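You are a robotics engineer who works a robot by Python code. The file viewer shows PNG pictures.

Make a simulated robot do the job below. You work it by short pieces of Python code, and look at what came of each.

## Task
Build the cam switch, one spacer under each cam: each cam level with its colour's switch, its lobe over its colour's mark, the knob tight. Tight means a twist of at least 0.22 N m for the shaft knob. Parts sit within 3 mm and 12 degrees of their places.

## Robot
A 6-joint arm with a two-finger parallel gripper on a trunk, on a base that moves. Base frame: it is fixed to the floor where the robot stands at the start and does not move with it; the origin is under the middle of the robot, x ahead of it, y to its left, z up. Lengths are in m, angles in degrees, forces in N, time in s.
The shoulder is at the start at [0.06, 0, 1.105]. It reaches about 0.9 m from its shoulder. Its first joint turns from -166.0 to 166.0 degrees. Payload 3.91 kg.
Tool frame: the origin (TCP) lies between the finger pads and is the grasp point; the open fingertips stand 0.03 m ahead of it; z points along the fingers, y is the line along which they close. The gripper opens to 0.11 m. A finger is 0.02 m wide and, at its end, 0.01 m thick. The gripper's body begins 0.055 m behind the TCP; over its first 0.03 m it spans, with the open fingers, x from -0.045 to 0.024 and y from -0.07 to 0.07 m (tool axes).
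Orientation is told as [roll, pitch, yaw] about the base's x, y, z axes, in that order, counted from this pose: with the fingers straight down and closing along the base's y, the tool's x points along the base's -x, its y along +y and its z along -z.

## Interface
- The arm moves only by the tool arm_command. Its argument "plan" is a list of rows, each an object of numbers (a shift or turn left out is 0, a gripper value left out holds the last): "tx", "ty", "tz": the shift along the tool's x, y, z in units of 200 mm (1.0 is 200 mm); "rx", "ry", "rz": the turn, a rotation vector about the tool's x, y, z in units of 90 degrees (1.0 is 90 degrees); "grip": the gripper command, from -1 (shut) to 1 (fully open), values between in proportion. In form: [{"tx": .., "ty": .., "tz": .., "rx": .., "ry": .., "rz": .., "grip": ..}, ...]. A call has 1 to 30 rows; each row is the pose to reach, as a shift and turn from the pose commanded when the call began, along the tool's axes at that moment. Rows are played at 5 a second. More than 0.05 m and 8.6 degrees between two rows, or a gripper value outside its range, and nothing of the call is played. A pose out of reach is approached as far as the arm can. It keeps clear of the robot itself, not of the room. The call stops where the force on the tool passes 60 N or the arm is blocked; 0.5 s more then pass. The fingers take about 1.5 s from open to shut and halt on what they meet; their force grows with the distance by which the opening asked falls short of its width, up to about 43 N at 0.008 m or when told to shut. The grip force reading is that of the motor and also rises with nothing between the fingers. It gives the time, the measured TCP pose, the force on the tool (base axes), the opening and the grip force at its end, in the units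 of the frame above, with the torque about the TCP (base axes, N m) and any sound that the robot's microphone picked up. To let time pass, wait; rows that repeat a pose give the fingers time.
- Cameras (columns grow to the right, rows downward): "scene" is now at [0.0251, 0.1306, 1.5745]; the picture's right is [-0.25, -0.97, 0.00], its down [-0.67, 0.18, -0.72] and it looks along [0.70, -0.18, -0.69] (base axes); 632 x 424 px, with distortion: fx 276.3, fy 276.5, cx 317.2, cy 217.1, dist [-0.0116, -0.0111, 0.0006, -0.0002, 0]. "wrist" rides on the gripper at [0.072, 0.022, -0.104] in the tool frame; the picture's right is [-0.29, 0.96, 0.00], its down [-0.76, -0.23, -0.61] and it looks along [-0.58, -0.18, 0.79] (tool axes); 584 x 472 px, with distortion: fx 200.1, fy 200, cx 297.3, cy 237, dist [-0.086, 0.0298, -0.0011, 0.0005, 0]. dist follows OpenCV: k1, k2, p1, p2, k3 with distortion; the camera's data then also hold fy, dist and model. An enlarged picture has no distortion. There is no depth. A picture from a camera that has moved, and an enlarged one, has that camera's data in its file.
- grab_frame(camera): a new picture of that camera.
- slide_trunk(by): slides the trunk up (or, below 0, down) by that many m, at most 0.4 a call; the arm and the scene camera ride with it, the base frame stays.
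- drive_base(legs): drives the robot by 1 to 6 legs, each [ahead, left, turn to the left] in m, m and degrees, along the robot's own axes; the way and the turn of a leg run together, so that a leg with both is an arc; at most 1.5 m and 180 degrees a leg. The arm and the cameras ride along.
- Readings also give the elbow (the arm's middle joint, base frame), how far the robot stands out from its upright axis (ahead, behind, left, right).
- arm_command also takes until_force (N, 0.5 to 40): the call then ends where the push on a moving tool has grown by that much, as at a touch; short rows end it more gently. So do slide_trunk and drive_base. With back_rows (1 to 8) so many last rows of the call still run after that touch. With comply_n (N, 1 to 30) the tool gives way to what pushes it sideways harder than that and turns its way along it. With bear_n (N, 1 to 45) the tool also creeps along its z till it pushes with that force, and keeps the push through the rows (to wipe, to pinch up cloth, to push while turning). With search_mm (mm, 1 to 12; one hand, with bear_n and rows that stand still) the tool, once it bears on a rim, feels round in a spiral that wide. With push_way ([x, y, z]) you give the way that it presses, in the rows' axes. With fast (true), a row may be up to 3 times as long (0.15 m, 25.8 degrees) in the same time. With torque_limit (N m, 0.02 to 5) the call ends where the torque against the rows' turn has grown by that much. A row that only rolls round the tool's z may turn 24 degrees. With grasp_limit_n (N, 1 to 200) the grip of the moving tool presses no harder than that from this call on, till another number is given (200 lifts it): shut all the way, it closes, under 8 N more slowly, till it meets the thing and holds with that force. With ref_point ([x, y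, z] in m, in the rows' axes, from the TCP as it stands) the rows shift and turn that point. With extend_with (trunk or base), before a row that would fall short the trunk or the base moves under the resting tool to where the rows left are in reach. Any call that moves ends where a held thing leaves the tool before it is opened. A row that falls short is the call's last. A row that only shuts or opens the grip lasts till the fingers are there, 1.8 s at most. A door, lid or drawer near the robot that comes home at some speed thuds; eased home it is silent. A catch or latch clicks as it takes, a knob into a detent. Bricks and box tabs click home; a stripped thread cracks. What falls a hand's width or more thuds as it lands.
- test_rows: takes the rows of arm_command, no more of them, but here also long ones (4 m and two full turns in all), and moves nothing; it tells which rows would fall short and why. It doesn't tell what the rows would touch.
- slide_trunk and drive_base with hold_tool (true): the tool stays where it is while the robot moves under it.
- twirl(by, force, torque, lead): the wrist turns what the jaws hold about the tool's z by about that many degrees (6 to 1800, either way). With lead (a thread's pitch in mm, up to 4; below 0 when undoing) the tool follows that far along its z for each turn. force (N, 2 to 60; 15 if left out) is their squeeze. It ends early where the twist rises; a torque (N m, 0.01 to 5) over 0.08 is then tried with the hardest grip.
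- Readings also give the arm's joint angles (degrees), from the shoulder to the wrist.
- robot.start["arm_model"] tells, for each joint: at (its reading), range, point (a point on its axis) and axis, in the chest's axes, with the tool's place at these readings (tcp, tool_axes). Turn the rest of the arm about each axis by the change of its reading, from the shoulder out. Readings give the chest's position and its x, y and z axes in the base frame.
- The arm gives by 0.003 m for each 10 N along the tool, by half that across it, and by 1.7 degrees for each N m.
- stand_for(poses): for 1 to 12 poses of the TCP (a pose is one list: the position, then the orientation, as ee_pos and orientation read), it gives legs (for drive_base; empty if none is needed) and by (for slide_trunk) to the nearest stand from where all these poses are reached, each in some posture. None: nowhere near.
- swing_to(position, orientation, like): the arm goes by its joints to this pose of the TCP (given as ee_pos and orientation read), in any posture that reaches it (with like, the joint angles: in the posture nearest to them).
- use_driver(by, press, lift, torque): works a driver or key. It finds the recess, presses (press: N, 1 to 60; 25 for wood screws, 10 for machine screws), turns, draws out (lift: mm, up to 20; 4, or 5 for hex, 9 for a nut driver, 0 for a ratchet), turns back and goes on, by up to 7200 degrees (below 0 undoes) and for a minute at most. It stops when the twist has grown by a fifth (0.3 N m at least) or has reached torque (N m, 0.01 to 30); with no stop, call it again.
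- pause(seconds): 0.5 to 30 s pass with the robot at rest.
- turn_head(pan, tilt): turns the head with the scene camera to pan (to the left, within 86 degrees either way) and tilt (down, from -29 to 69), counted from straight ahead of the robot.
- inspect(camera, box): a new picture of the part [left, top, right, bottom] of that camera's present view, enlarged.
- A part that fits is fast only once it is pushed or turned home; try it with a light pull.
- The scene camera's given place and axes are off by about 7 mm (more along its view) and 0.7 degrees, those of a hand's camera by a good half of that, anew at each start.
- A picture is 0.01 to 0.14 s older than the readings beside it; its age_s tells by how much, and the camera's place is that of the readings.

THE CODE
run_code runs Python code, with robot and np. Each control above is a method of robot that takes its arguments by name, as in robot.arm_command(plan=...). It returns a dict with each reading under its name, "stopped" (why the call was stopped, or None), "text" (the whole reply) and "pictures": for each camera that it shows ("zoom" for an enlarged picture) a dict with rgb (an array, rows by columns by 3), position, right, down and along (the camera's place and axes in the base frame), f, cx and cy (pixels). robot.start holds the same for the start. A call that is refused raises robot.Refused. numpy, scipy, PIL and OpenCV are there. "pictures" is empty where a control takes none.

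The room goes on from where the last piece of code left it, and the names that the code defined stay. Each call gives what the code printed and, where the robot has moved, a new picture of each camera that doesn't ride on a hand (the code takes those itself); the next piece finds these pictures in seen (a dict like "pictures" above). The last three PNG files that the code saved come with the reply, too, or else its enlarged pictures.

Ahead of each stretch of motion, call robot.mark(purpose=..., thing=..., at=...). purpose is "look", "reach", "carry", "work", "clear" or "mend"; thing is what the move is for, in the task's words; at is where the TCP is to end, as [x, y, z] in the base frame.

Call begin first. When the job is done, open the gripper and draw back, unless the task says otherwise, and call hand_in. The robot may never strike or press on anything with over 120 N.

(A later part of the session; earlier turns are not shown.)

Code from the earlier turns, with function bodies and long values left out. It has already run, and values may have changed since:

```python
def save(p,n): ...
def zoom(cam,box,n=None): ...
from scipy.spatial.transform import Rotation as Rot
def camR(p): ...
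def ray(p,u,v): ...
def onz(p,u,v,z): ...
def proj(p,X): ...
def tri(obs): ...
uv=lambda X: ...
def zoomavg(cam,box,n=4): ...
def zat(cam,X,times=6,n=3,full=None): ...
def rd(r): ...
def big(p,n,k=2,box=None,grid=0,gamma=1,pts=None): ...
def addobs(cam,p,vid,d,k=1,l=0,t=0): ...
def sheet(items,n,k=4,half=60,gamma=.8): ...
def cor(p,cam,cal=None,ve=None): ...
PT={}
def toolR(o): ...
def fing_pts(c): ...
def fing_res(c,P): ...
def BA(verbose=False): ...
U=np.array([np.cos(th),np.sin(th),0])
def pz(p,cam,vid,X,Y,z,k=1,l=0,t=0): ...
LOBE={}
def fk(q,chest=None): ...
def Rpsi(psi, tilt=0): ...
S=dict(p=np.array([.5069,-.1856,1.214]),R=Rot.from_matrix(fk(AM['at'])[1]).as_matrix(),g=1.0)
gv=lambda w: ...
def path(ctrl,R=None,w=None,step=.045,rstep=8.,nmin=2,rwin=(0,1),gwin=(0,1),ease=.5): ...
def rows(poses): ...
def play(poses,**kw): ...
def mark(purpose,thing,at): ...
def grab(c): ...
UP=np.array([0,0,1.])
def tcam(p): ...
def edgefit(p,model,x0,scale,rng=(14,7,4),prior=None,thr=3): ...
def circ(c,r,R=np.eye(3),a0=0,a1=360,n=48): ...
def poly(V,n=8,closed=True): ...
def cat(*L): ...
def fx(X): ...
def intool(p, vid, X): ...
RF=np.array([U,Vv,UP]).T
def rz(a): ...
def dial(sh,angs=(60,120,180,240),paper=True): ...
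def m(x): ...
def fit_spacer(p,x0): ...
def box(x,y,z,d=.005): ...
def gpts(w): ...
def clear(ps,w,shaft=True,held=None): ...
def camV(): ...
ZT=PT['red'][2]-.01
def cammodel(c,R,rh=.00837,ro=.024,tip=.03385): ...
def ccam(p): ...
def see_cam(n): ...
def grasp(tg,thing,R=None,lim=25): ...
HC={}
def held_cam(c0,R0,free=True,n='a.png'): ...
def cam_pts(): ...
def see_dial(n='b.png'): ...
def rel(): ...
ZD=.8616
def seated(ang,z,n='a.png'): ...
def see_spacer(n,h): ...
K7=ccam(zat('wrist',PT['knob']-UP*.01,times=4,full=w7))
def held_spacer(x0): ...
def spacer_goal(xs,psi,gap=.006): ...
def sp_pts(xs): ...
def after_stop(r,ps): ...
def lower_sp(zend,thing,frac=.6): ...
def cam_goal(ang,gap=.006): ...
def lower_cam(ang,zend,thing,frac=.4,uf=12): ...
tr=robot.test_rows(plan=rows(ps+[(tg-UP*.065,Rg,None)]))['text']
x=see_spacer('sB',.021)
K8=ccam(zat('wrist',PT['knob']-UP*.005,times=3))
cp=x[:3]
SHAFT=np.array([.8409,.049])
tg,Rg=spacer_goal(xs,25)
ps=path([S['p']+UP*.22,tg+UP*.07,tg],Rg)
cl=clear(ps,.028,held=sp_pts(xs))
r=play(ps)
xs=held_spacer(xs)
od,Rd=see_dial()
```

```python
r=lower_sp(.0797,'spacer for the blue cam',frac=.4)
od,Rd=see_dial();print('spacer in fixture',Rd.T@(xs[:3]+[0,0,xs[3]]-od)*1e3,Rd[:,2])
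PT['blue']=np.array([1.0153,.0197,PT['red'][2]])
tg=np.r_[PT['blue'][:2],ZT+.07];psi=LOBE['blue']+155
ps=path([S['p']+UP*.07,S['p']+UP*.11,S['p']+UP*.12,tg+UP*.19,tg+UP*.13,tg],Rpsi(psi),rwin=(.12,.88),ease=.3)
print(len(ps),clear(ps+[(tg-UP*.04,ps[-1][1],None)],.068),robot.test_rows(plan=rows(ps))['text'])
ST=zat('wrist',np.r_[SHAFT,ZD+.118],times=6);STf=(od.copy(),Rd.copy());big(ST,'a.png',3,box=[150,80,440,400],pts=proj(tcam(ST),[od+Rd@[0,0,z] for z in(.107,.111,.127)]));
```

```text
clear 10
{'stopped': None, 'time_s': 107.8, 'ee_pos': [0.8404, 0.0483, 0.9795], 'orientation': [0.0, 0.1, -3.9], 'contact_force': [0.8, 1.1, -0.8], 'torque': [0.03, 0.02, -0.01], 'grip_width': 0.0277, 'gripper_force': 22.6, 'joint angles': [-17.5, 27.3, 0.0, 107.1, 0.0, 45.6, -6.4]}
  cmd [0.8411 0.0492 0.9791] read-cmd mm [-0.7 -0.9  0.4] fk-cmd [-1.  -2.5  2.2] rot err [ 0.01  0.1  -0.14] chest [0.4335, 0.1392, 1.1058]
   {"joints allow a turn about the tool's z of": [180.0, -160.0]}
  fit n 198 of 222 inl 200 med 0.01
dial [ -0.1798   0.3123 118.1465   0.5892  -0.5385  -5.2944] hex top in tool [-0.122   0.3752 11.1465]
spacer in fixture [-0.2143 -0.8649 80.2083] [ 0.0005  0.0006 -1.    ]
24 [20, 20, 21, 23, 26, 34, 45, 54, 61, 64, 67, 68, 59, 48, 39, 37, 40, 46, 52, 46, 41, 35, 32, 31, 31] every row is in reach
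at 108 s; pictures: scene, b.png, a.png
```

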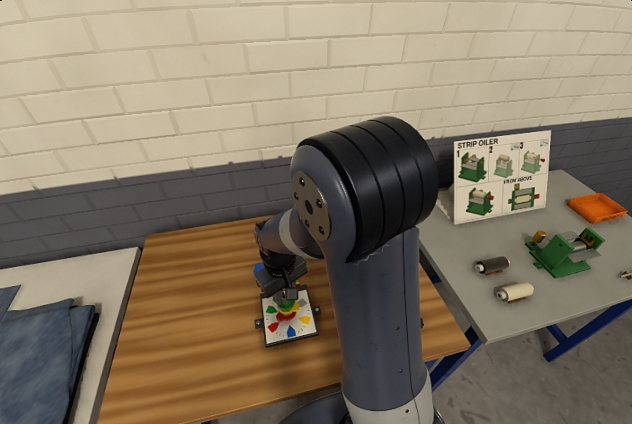

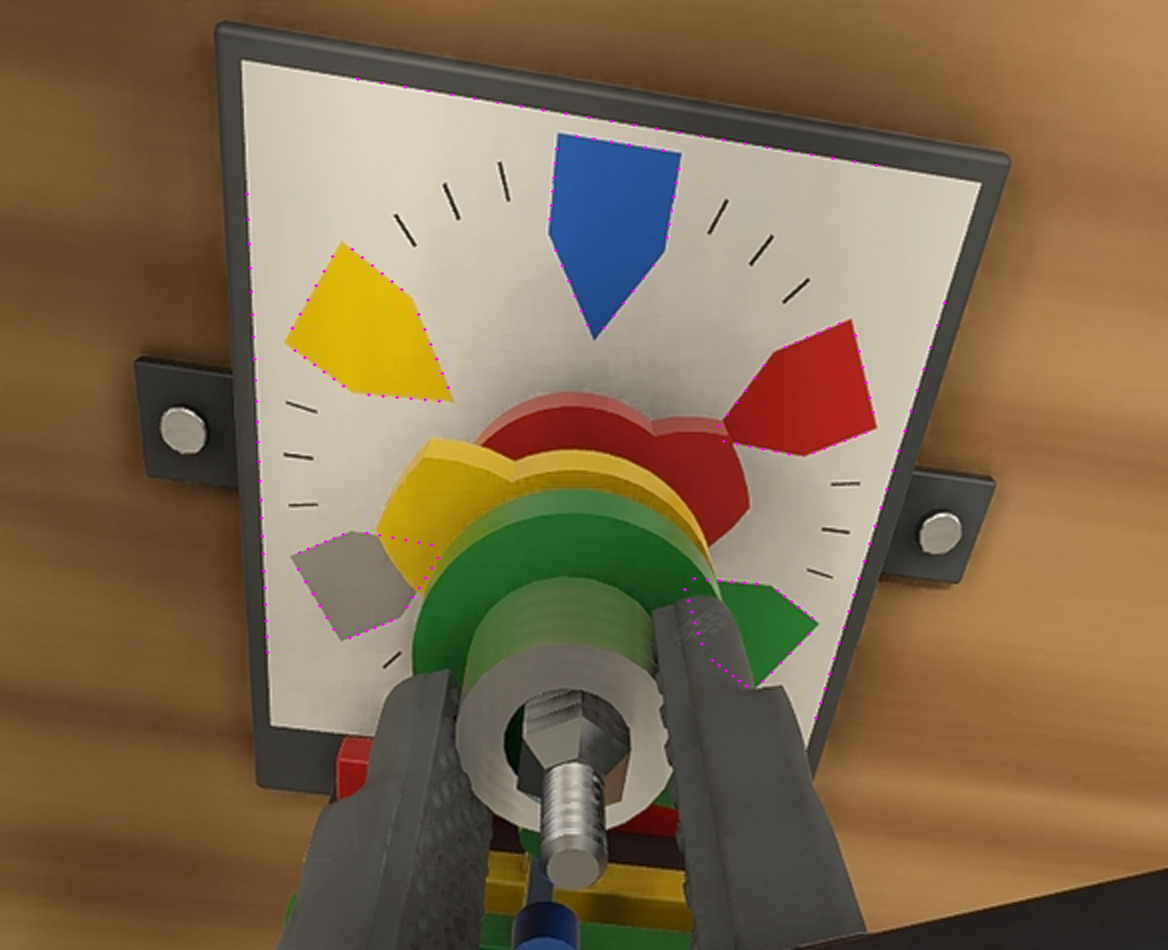

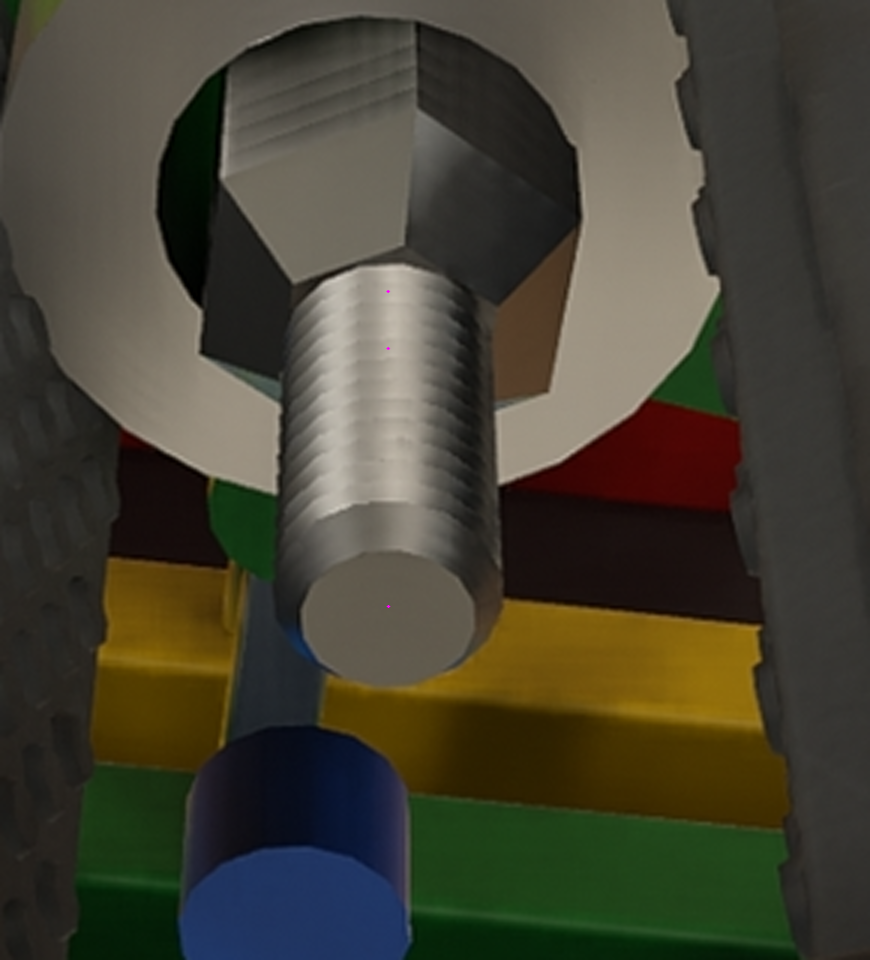

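```python
mark('clear','spacer for the blue cam',S['p'])
r=play([(S['p'],S['R'],gv(.068))])
mark('reach','blue cam',tg)
r=play(ps)
cp,lobe=see_cam('blue');big(grab('wrist'),'a.png',2);big(zat('scene',PT['top']+U*.06-UP*.02,times=3),'b.png',2,gamma=.7);
```

```text
{'stopped': None, 'time_s': 108.8, 'ee_pos': [0.8405, 0.0478, 0.9791], 'orientation': [-0.1, 0.1, -3.9], 'contact_force': [-0.9, 0.2, 0.3], 'torque': [-0.02, 0.0, 0.0], 'grip_width': 0.068, 'gripper_force': 0.1, 'joint angles': [-17.5, 27.4, 0.0, 107.1, -0.1, 45.6, -6.4]}
  cmd [0.8411 0.0492 0.9791] read-cmd mm [-0.6 -1.4  0. ] fk-cmd [-1.4 -2.8  1.6] rot err [-0.09  0.11 -0.14] chest [0.4334, 0.1391, 1.1058]
   {'mean force': [0.39, 0.6, -0.22], "joints allow a turn about the tool's z of": [180.0, -160.0]}
{'stopped': None, 'time_s': 114.1, 'ee_pos': [1.0134, 0.0206, 0.9166], 'orientation': [0.2, 0.0, 141.8], 'contact_force': [0.2, 0.0, 0.8], 'torque': [0.01, 0.02, 0.01], 'grip_width': 0.068, 'gripper_force': 0.0, 'joint angles': [-17.9, 54.4, 0.0, 70.9, -0.1, 54.7, -151.5]}
  cmd [1.0153 0.0197 0.9175] read-cmd mm [-1.9  0.9 -0.9] fk-cmd [-0.1 -0.6 -0.6] rot err [-0.16  0.12  0.17] chest [0.435, 0.1396, 1.1049]
   {"joints allow a turn about the tool's z of": [320.0, -20.0]}
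  fit n 92 of 92 inl 90 med 0.21
blue [1016.2598   19.8639  859.0447   15.4978] vs [1015.3      19.7     857.5313]
at 114 s; pictures: scene, c.png, a.png, b.png
```

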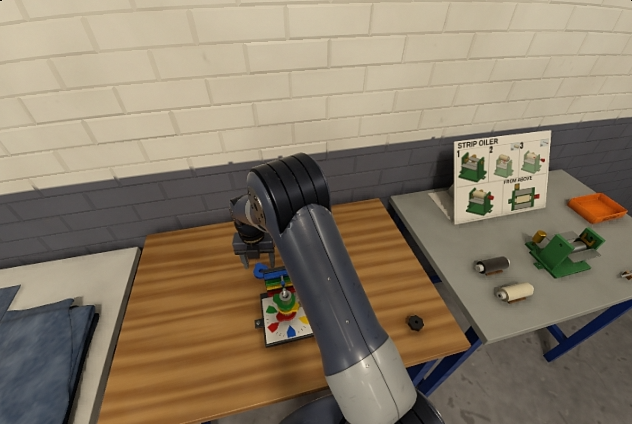

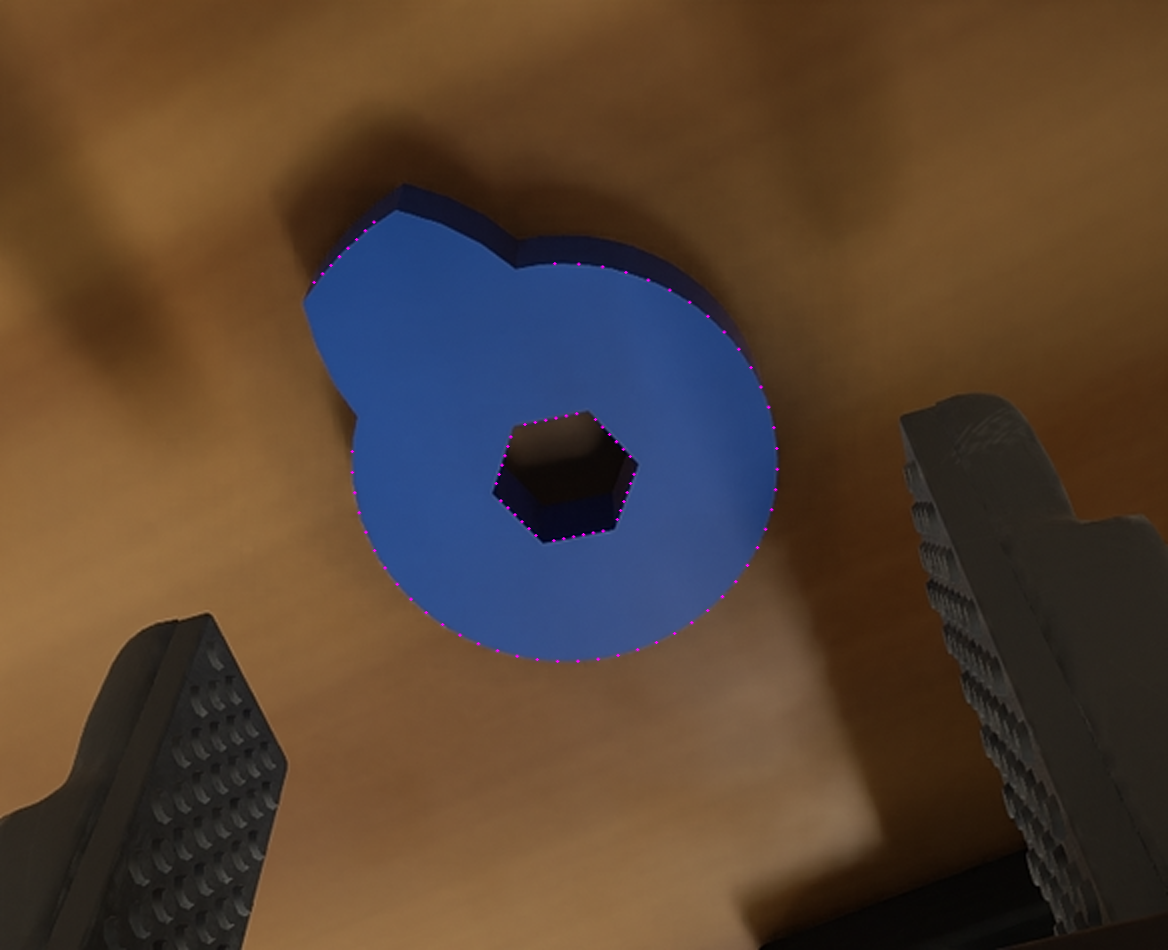

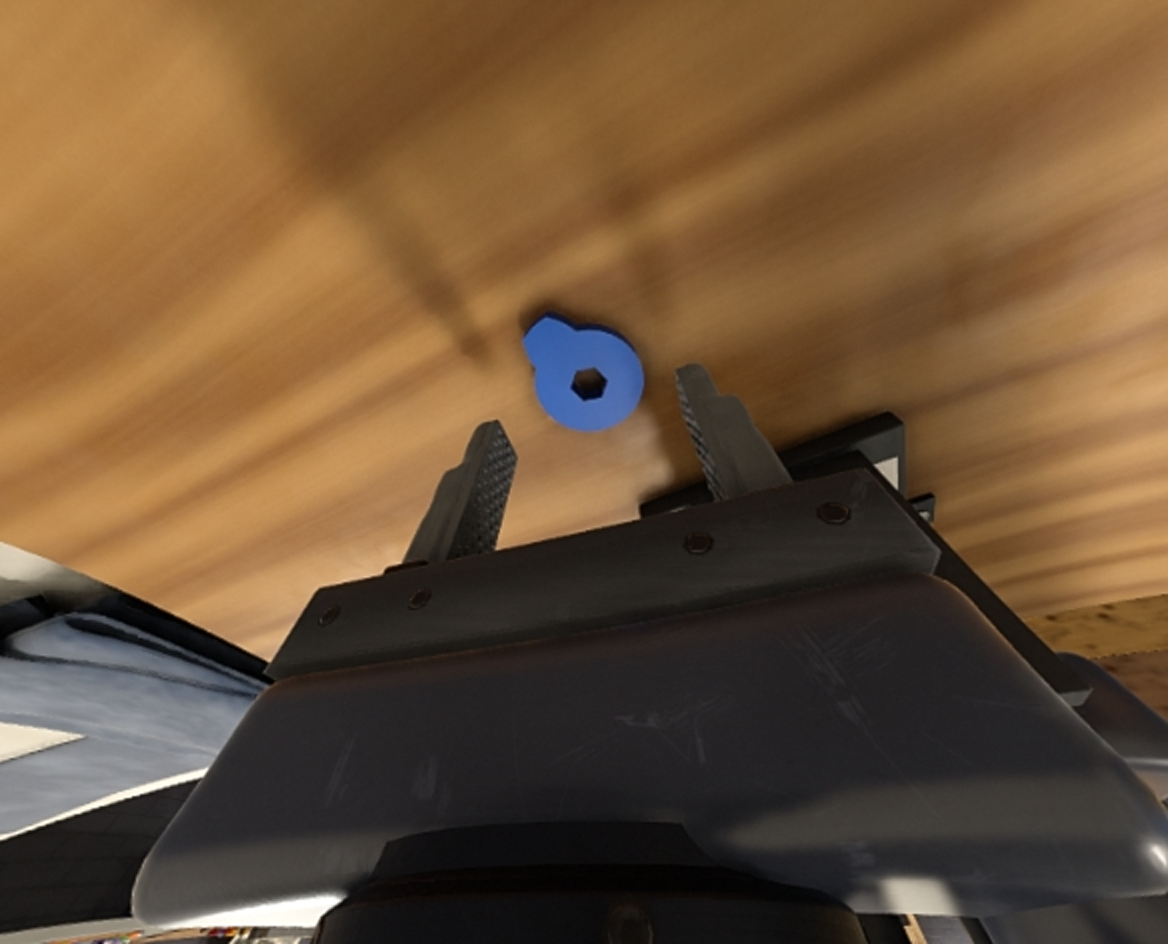

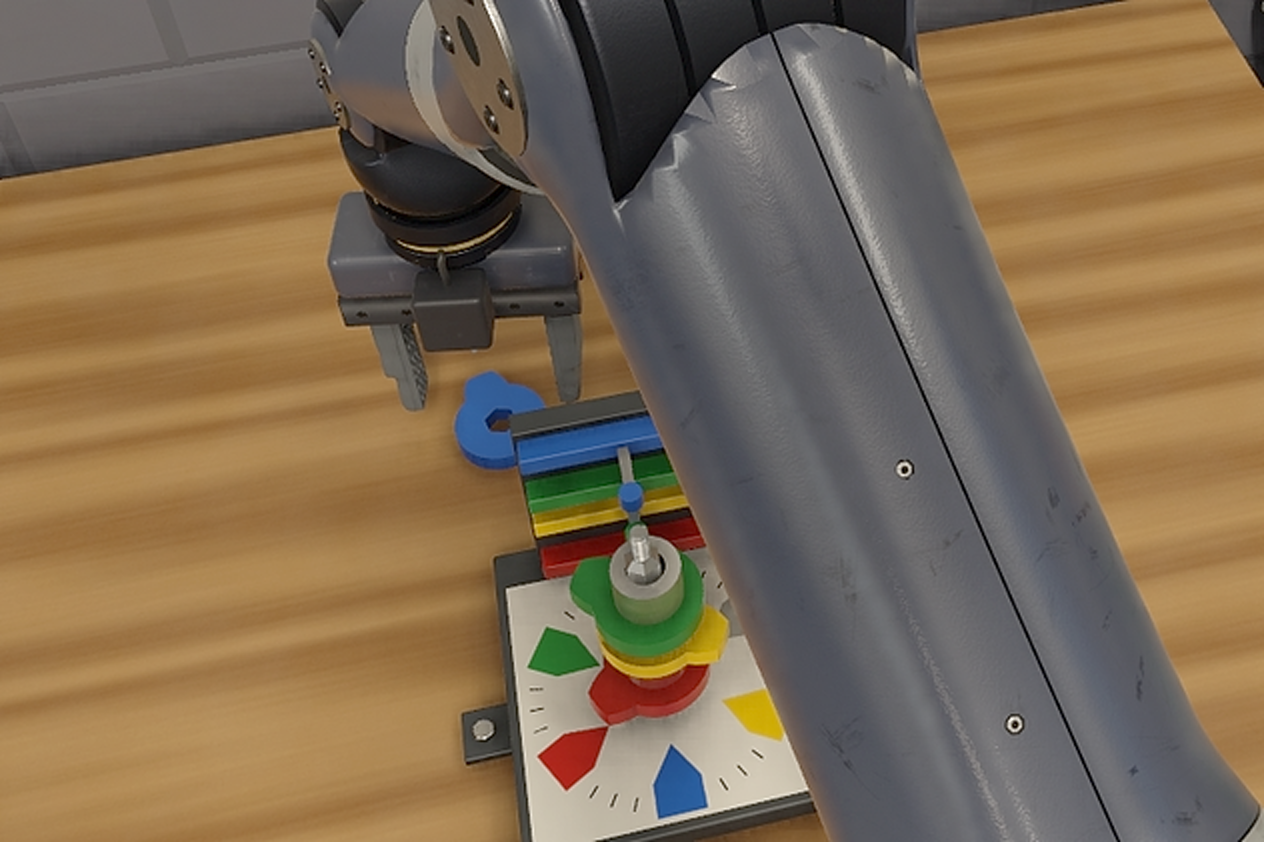

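```python
r=grasp(np.r_[cp[:2],.8806],'blue cam')
held_cam(S['R'].T@(cp-S['p']),S['R'].T@RF@rz(lobe))
assert .044<r['grip_width']<.049 and abs(HC['c'][0])<.004
def rows(poses):
    out=[];last=np.zeros(3)
    for p,R,g in poses:
        t=S['R'].T@(p-S['p'])/.2;rv=Rot.from_matrix(S['R'].T@R).as_rotvec();a=np.linalg.norm(rv)
        if a>1e-6: rv=min((rv,rv*(a-2*np.pi)/a),key=lambda v:np.linalg.norm(v-last))
        last=rv
        d=dict(zip(('tx','ty','tz','rx','ry','rz'),[round(float(x),6) for x in(*t,*(rv/(np.pi/2)))]))
        if g is not None: d['grip']=float(g)
        out.append(d)
    return out
SHAFT=np.array([.8411,.0494])
tg,Rg=cam_goal(180)
ps=path([S['p']+UP*.14,S['p']+UP*.2,tg+UP*.06+U*.03,tg],[Rpsi(72.5),Rg],rwin=(.12,.97),ease=.3,rstep=8.4)
cl=clear(ps,.047,held=cam_pts());tr=robot.test_rows(plan=rows(ps))['text'];print(len(ps),cl,tr);assert min(cl[:-3])>14 and 'every row' in tr
mark('carry','blue cam',tg)
r=play(ps)
held_cam(HC['c'],HC['R']);od,Rd=see_dial();rel()
```

```text
{'stopped': None, 'time_s': 116.0, 'ee_pos': [1.015, 0.0193, 0.8802], 'orientation': [0.2, -0.3, 141.6], 'contact_force': [-0.3, 0.2, -0.1], 'torque': [0.0, 0.05, 0.01], 'grip_width': 0.047, 'gripper_force': 23.7, 'joint angles': [-17.7, 58.5, 0.0, 70.6, 0.1, 51.1, -151.9]}
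  cmd [1.0163 0.0199 0.8806] read-cmd mm [-1.3 -0.6 -0.4] fk-cmd [-1.  -2.1 -0.8] rot err [ 0.03  0.36 -0.03] chest [0.435, 0.1396, 1.1049]
   {"joints allow a turn about the tool's z of": [320.0, -20.0]}
  fit n 92 of 92 inl 87 med 0.29
  fit n 92 of 92 inl 86 med 0.25
cam in tool [-0.8158 -0.2412 22.2128] normal [-0.0042  0.0072 -1.    ] lobe -155.10979562064645
28 [32, 32, 32, 26, 19, 14, 19, 30, 42, 39, 38, 39, 37, 36, 38, 43, 47, 51, 52, 52, 45, 37, 33, 29, 24, 18, 12, 5] every row is in reach
Traceback (most recent call last):
  File "code44", line 17, in <module>
    cl=clear(ps,.047,held=cam_pts());tr=robot.test_rows(plan=rows(ps))['text'];print(len(ps),cl,tr);assert min(cl[:-3])>14 and 'every row' in tr
                                                                                                           ^^^^^^^^^^^^^^^^^^^^^^^^^^^^^^^^^^^^^
AssertionError
at 116 s; pictures: scene, a.png
```

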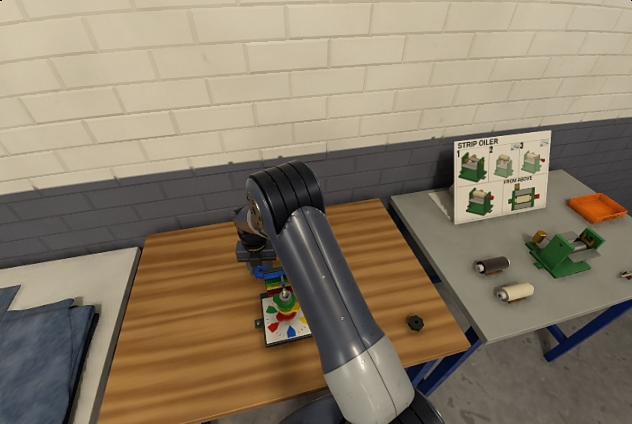

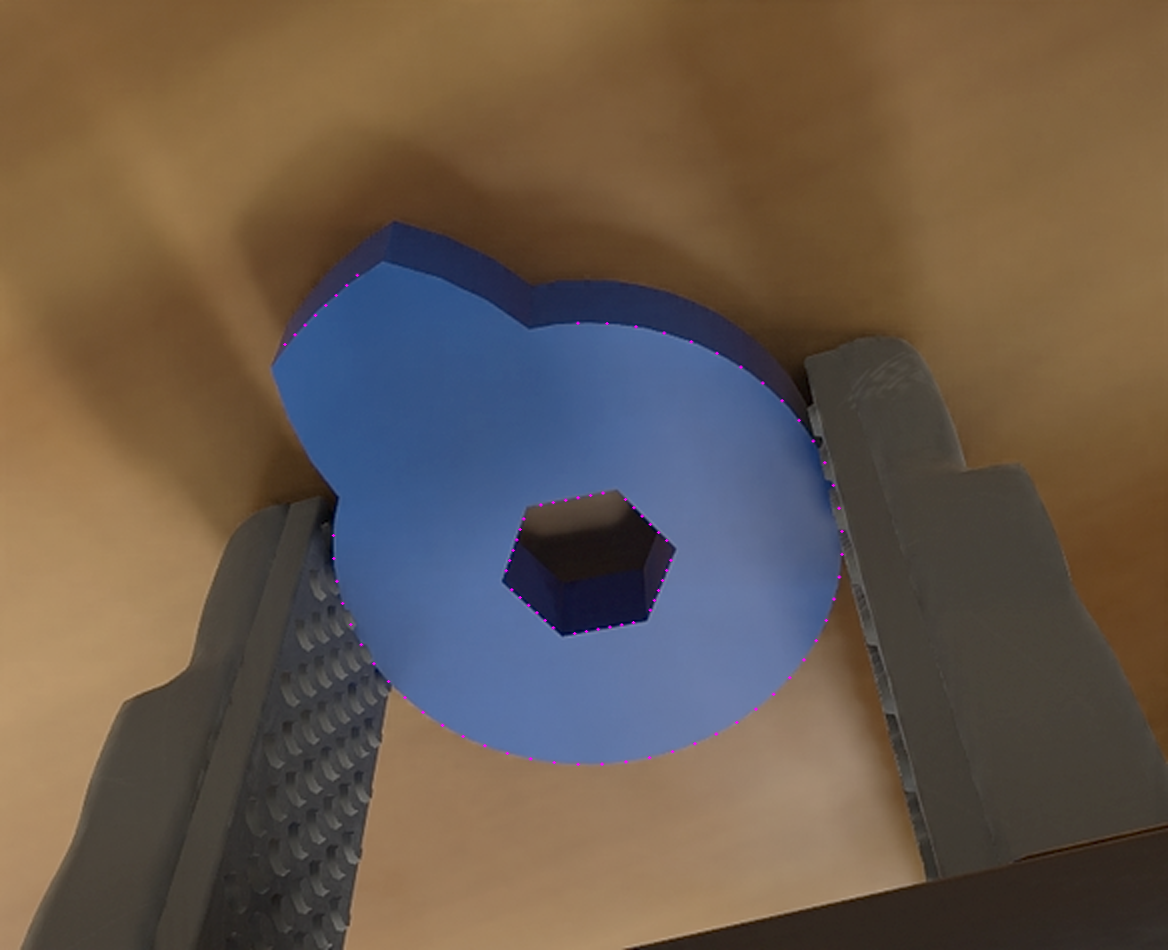

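```python
ps=path([S['p']+UP*.15+U*.012,S['p']+UP*.22+U*.01,tg+UP*.08+U*.02,tg],[Rpsi(72.5),Rg],rwin=(.18,.97),ease=.2,rstep=8.45)
cl=clear(ps,.047,held=cam_pts());tr=robot.test_rows(plan=rows(ps))['text'];print(len(ps),cl,tr);assert min(cl[:-3])>20 and 'every row' in tr
mark('carry','blue cam',tg)
r=play(ps)
held_cam(HC['c'],HC['R']);od,Rd=see_dial();rel()
```

```text
30 [33, 33, 34, 35, 35, 33, 33, 39, 49, 52, 49, 49, 47, 48, 51, 54, 58, 62, 65, 67, 67, 62, 54, 48, 43, 37, 30, 22, 14, 5] every row is in reach
{'stopped': None, 'time_s': 122.5, 'ee_pos': [0.84, 0.0491, 1.0286], 'orientation': [0.6, -0.2, -53.5], 'contact_force': [0.7, -0.8, 0.1], 'torque': [0.01, 0.02, -0.04], 'grip_width': 0.0469, 'gripper_force': 23.6, 'joint angles': [-17.5, 21.1, 0.0, 105.0, 0.2, 53.3, 43.1]}
  cmd [0.8406 0.0502 1.0268] read-cmd mm [-0.6 -1.1  1.8] fk-cmd [-0.2 -1.9  1.2] rot err [ 0.14 -0.13  0.15] chest [0.434, 0.1401, 1.105]
   {"joints allow a turn about the tool's z of": [130.0, -210.0]}
  fit n 91 of 92 inl 78 med 0.37
  fit n 87 of 92 inl 82 med 0.24
cam in tool [-0.8391 -0.2357 22.1419] normal [-0.0052  0.0047 -1.    ] lobe -155.83340949433435
  fit n 175 of 222 inl 178 med 0.02
dial [  0.9316  -2.4604 165.9306   0.7982  -0.1423   0.4406] hex top in tool [ 0.502  -1.6032 58.9349]
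cam in fixture mm [  1.5338   0.4715 143.8078] lobe 179.30187203909483 normal [-0.0003 -0.0035  1.    ]
at 122 s; pictures: scene, a.png, b.png
```

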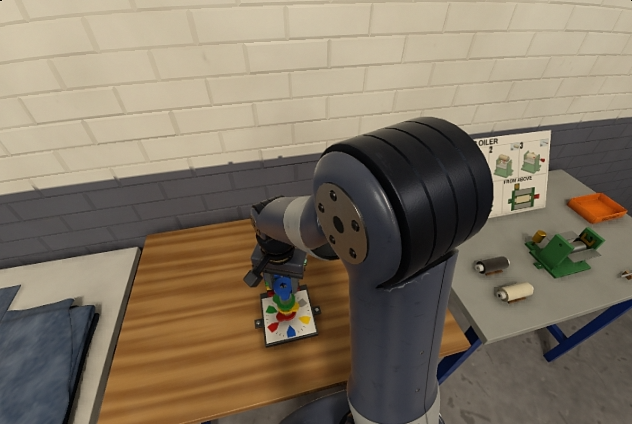

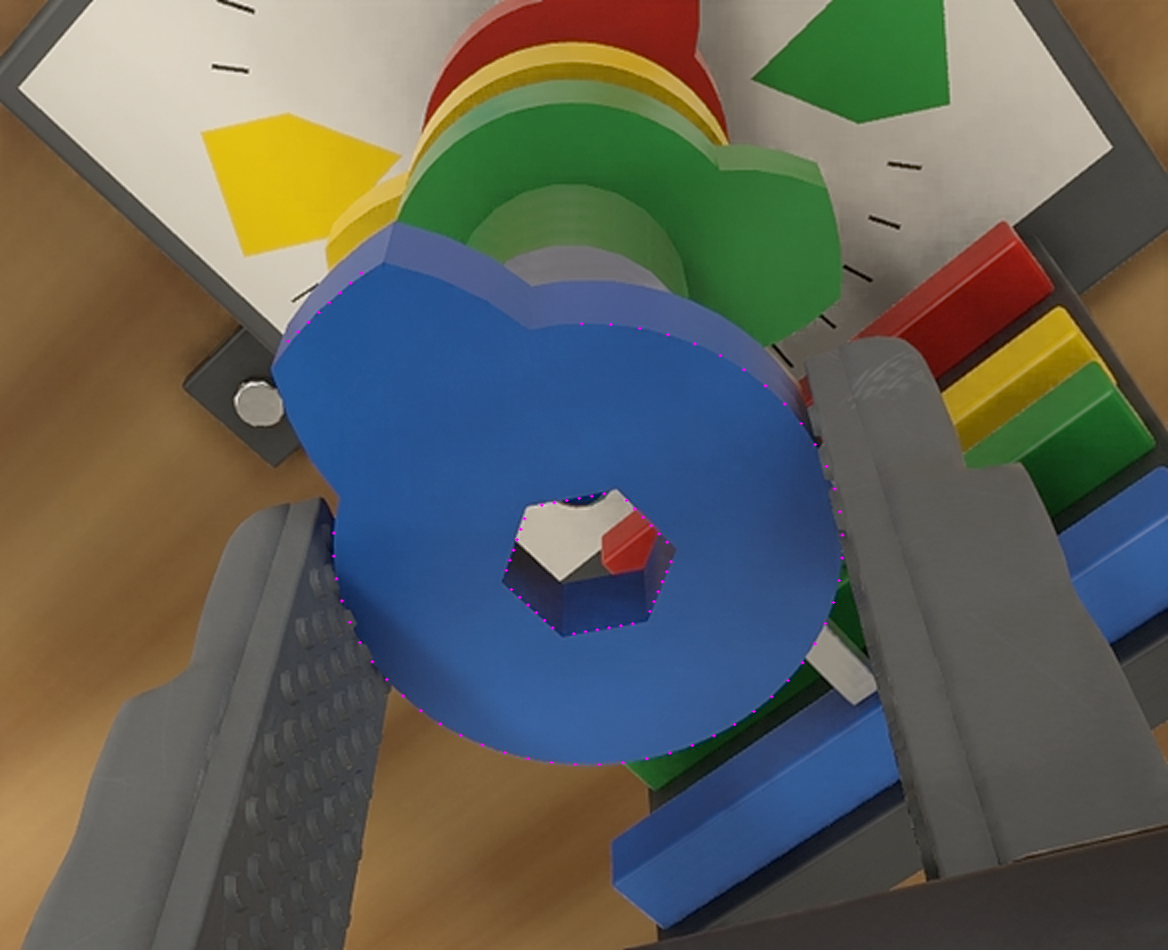

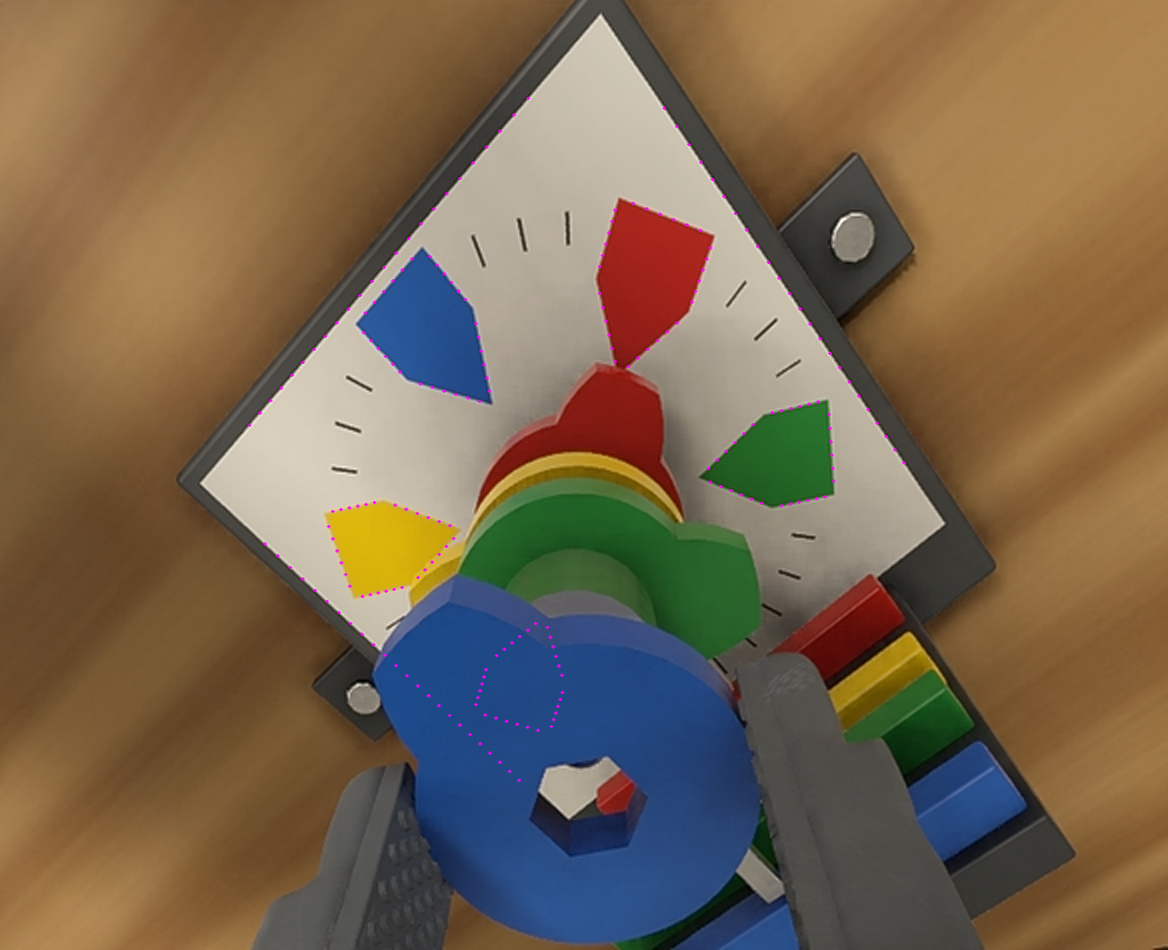

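```python
r=lower_cam(180,.1108,'blue cam',frac=.55)
od,Rd=see_dial();rel()
def knobmodel(c,R,r0=.0205,a=.0015,rh=.0045):
    t=np.radians(np.arange(0,360,4.));f=lambda t:np.c_[np.cos(t),np.sin(t),0*t]*(r0+a*np.cos(7*t))[:,None]
    P=f(t);T=f(t+1e-3)-P;T/=np.linalg.norm(T,axis=1)[:,None];P,T=cat((P,T),circ(np.zeros(3),rh,n=24));return P@R.T+c,T@R.T
kc=onz(K7,565.5/2,528/2,PT['knob'][2]);kl=uv(onz(K7,642/2,627/2,PT['knob'][2])-kc);ka=np.degrees(np.arctan2(kl[1],kl[0]));print(kc,np.linalg.norm(kl),ka)
m=lambda x:knobmodel(np.r_[x[:2],PT['knob'][2]],RF@rz(x[2]*1e3),*x[3:])
xk=edgefit(K7,m,[*kc[:2],ka/1e3,np.linalg.norm(kl)-.0015,.0015,.0045],.001,rng=(5,3,2));print(xk*1e3)
big(K7,'a.png',4,box=[190,160,400,330],gamma=.5,pts=proj(K7,m(xk)[0]));
```

```text
clear 15
{'stopped': None, 'time_s': 124.3, 'ee_pos': [0.8392, 0.0497, 0.9952], 'orientation': [0.3, -0.5, -53.2], 'contact_force': [0.2, -3.1, 1.7], 'torque': [-0.08, -0.02, 0.01], 'grip_width': 0.0469, 'gripper_force': 23.3, 'joint angles': [-17.8, 25.0, 0.0, 107.2, -0.1, 47.3, 43.3]}
  cmd [0.8398 0.0504 0.9938] read-cmd mm [-0.6 -0.7  1.4] fk-cmd [-1.  -1.   0.7] rot err [-0.28 -0.07 -0.25] chest [0.434, 0.1398, 1.105]
   {"joints allow a turn about the tool's z of": [130.0, -210.0]}
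  fit n 177 of 222 inl 179 med 0.01
dial [ -0.2732  -1.2881 132.891   -0.5644   0.2104  -5.758 ] hex top in tool [-0.7359 -0.5739 25.8943]
cam in fixture mm [  0.2092   0.2488 110.755 ] lobe 179.64439123265956 normal [ 0.     -0.0022  1.    ]
[ 0.5887 -0.1877  0.8735] 0.020132105000427135 -25.541908186185132
  fit n 112 of 114 inl 112 med 0.02
[ 588.6295 -187.7594  -27.482    18.4916    1.2238    4.2329]
at 124 s; pictures: scene, b.png, a.png
```

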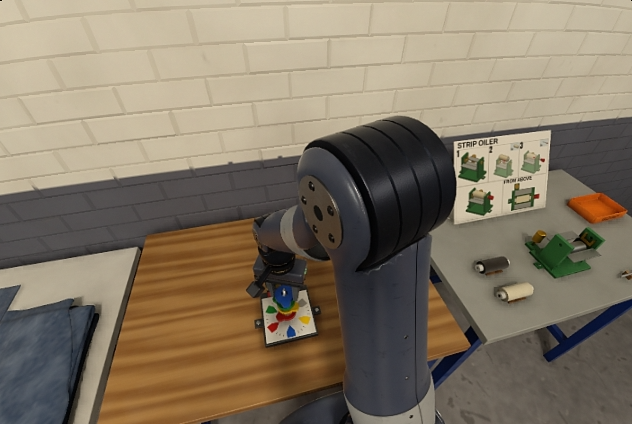

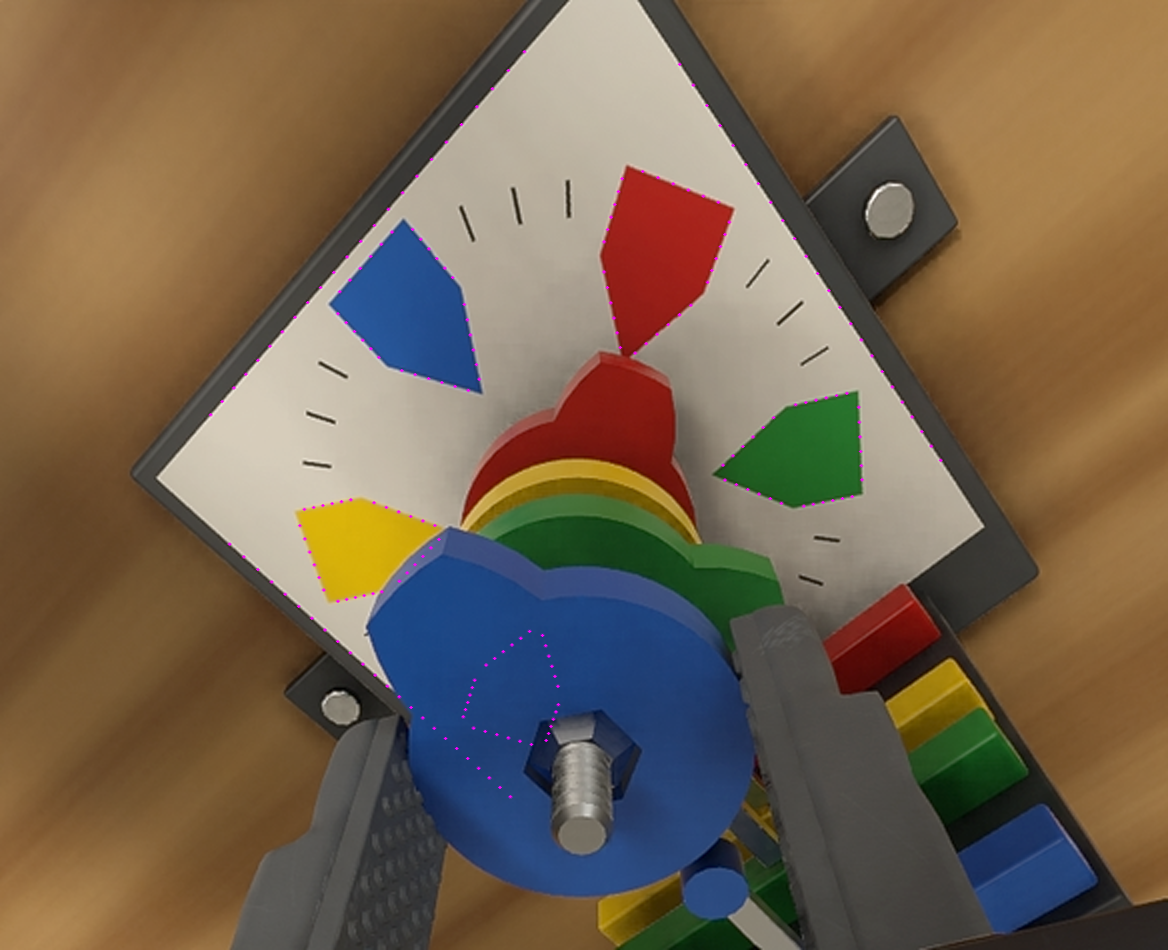

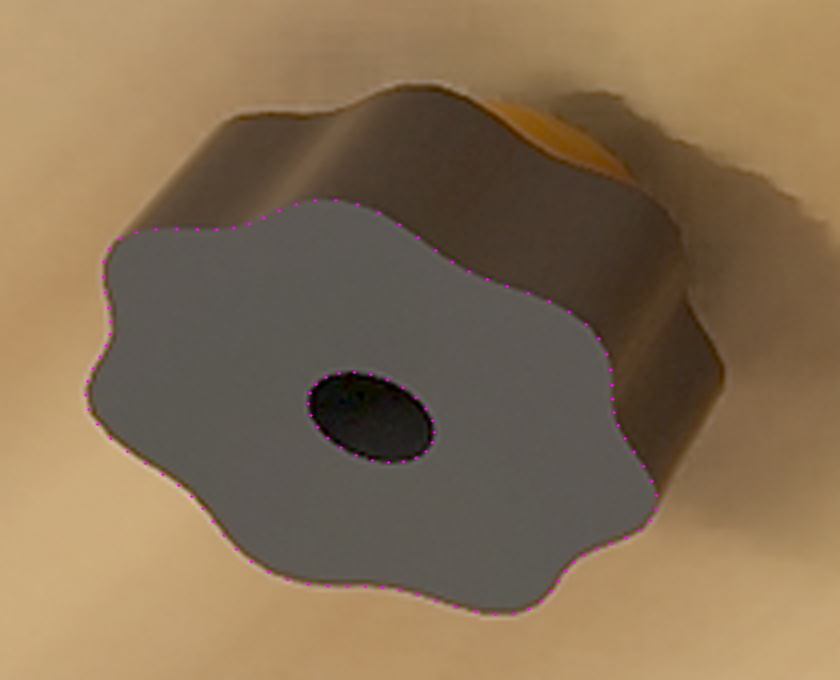

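```python
KA=xk[2]*1e3
tg=np.r_[PT['knob'][:2],PT['knob'][2]+.055]
ps=path([S['p']+UP*.07,S['p']+UP*.09,tg+UP*.2,tg+UP*.08,tg],Rpsi(KA+3*360/7-90),rwin=(.2,.9))
cl=clear(ps,.062);tr=robot.test_rows(plan=rows(ps+[(tg-UP*.04,ps[-1][1],None)]))['text'];print(len(ps),cl,tr);assert min(cl)>=12 and 'every row' in tr
mark('clear','blue cam',S['p'])
r=play([(S['p'],S['R'],gv(.062))])
od,Rd=see_dial();seated(180,.1112);print('shaft in cmd frame',S['p']+S['R']@(od+Rd@[0,0,.12]))
mark('reach','shaft knob',tg)
r=play(ps)
def knobmodel(c,R,r0=.0185,a=.00122,rh=.00423):
    t=np.radians(np.arange(0,360,4.));f=lambda t:np.c_[np.cos(t),np.sin(t),0*t]*(r0+a*np.cos(7*t))[:,None]
    P=f(t);T=f(t+1e-3)-P;T/=np.linalg.norm(T,axis=1)[:,None];P,T=cat((P,T),circ(np.zeros(3),rh,n=24));return P@R.T+c,T@R.T
K9=ccam(zat('wrist',PT['knob'],times=4))
m=lambda x:knobmodel(x[:3],RF@rz(x[3]*1e3))
x=edgefit(K9,m,[*PT['knob'],KA/1e3],.001,rng=(12,6,3),thr=1.5);print(x*1e3,PT['knob']);kp=x[:3];KA=x[3]*1e3
big(K9,'c.png',2,gamma=.6,pts=proj(K9,m(x)[0]));big(zat('scene',PT['top']-UP*.06),'b.png',2,gamma=.7);
```

```text
16 [20, 19, 19, 31, 43, 61, 91, 128, 168, 195, 203, 209, 211, 209, 206, 196] every row is in reach
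{'stopped': None, 'time_s': 125.3, 'ee_pos': [0.8397, 0.0502, 0.9954], 'orientation': [0.2, -0.4, -53.2], 'contact_force': [0.5, 0.4, -0.5], 'torque': [0.01, -0.01, 0.0], 'grip_width': 0.0617, 'gripper_force': 0.0, 'joint angles': [-17.8, 25.0, 0.0, 107.0, -0.1, 47.4, 43.3]}
  cmd [0.8398 0.0504 0.9938] read-cmd mm [-0.1 -0.2  1.6] fk-cmd [ 0.2 -0.8  1.5] rot err [-0.26  0.07 -0.25] chest [0.434, 0.1402, 1.105]
   {'mean force': [-0.07, -1.03, 1.13], "joints allow a turn about the tool's z of": [130.0, -210.0]}
  fit n 176 of 222 inl 177 med 0.01
dial [ -0.5176  -1.7529 133.034   -1.3302   0.1384  -5.4784] hex top in tool [-0.973  -1.1208 26.0369]
  fit n 56 of 56 inl 54 med 0.22
seated [  0.2211   0.0939 110.4503 176.2337]
shaft in cmd frame [0.8396 0.0489 0.9808]
{'stopped': None, 'time_s': 129.6, 'ee_pos': [0.5889, -0.1882, 0.9287], 'orientation': [0.1, -0.1, 7.9], 'contact_force': [-0.1, -0.3, 0.7], 'torque': [0.0, -0.01, 0.0], 'grip_width': 0.0617, 'gripper_force': 0.0, 'joint angles': [43.4, 30.8, 0.0, 116.5, 0.2, 32.8, -79.3]}
  cmd [ 0.5894 -0.1883  0.9285] read-cmd mm [-0.5  0.1  0.2] fk-cmd [-0.1 -0.6  0.3] rot err [ 0.11 -0.09 -0.14] chest [0.4338, 0.1387, 1.1047]
   {"joints allow a turn about the tool's z of": [250.0, -90.0]}
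  fit n 114 of 114 inl 113 med 0.02
[ 589.178  -188.8923  873.8445  -27.2232] [ 0.5894 -0.1883  0.8735]
at 130 s; pictures: scene, a.png, c.png, b.png
```

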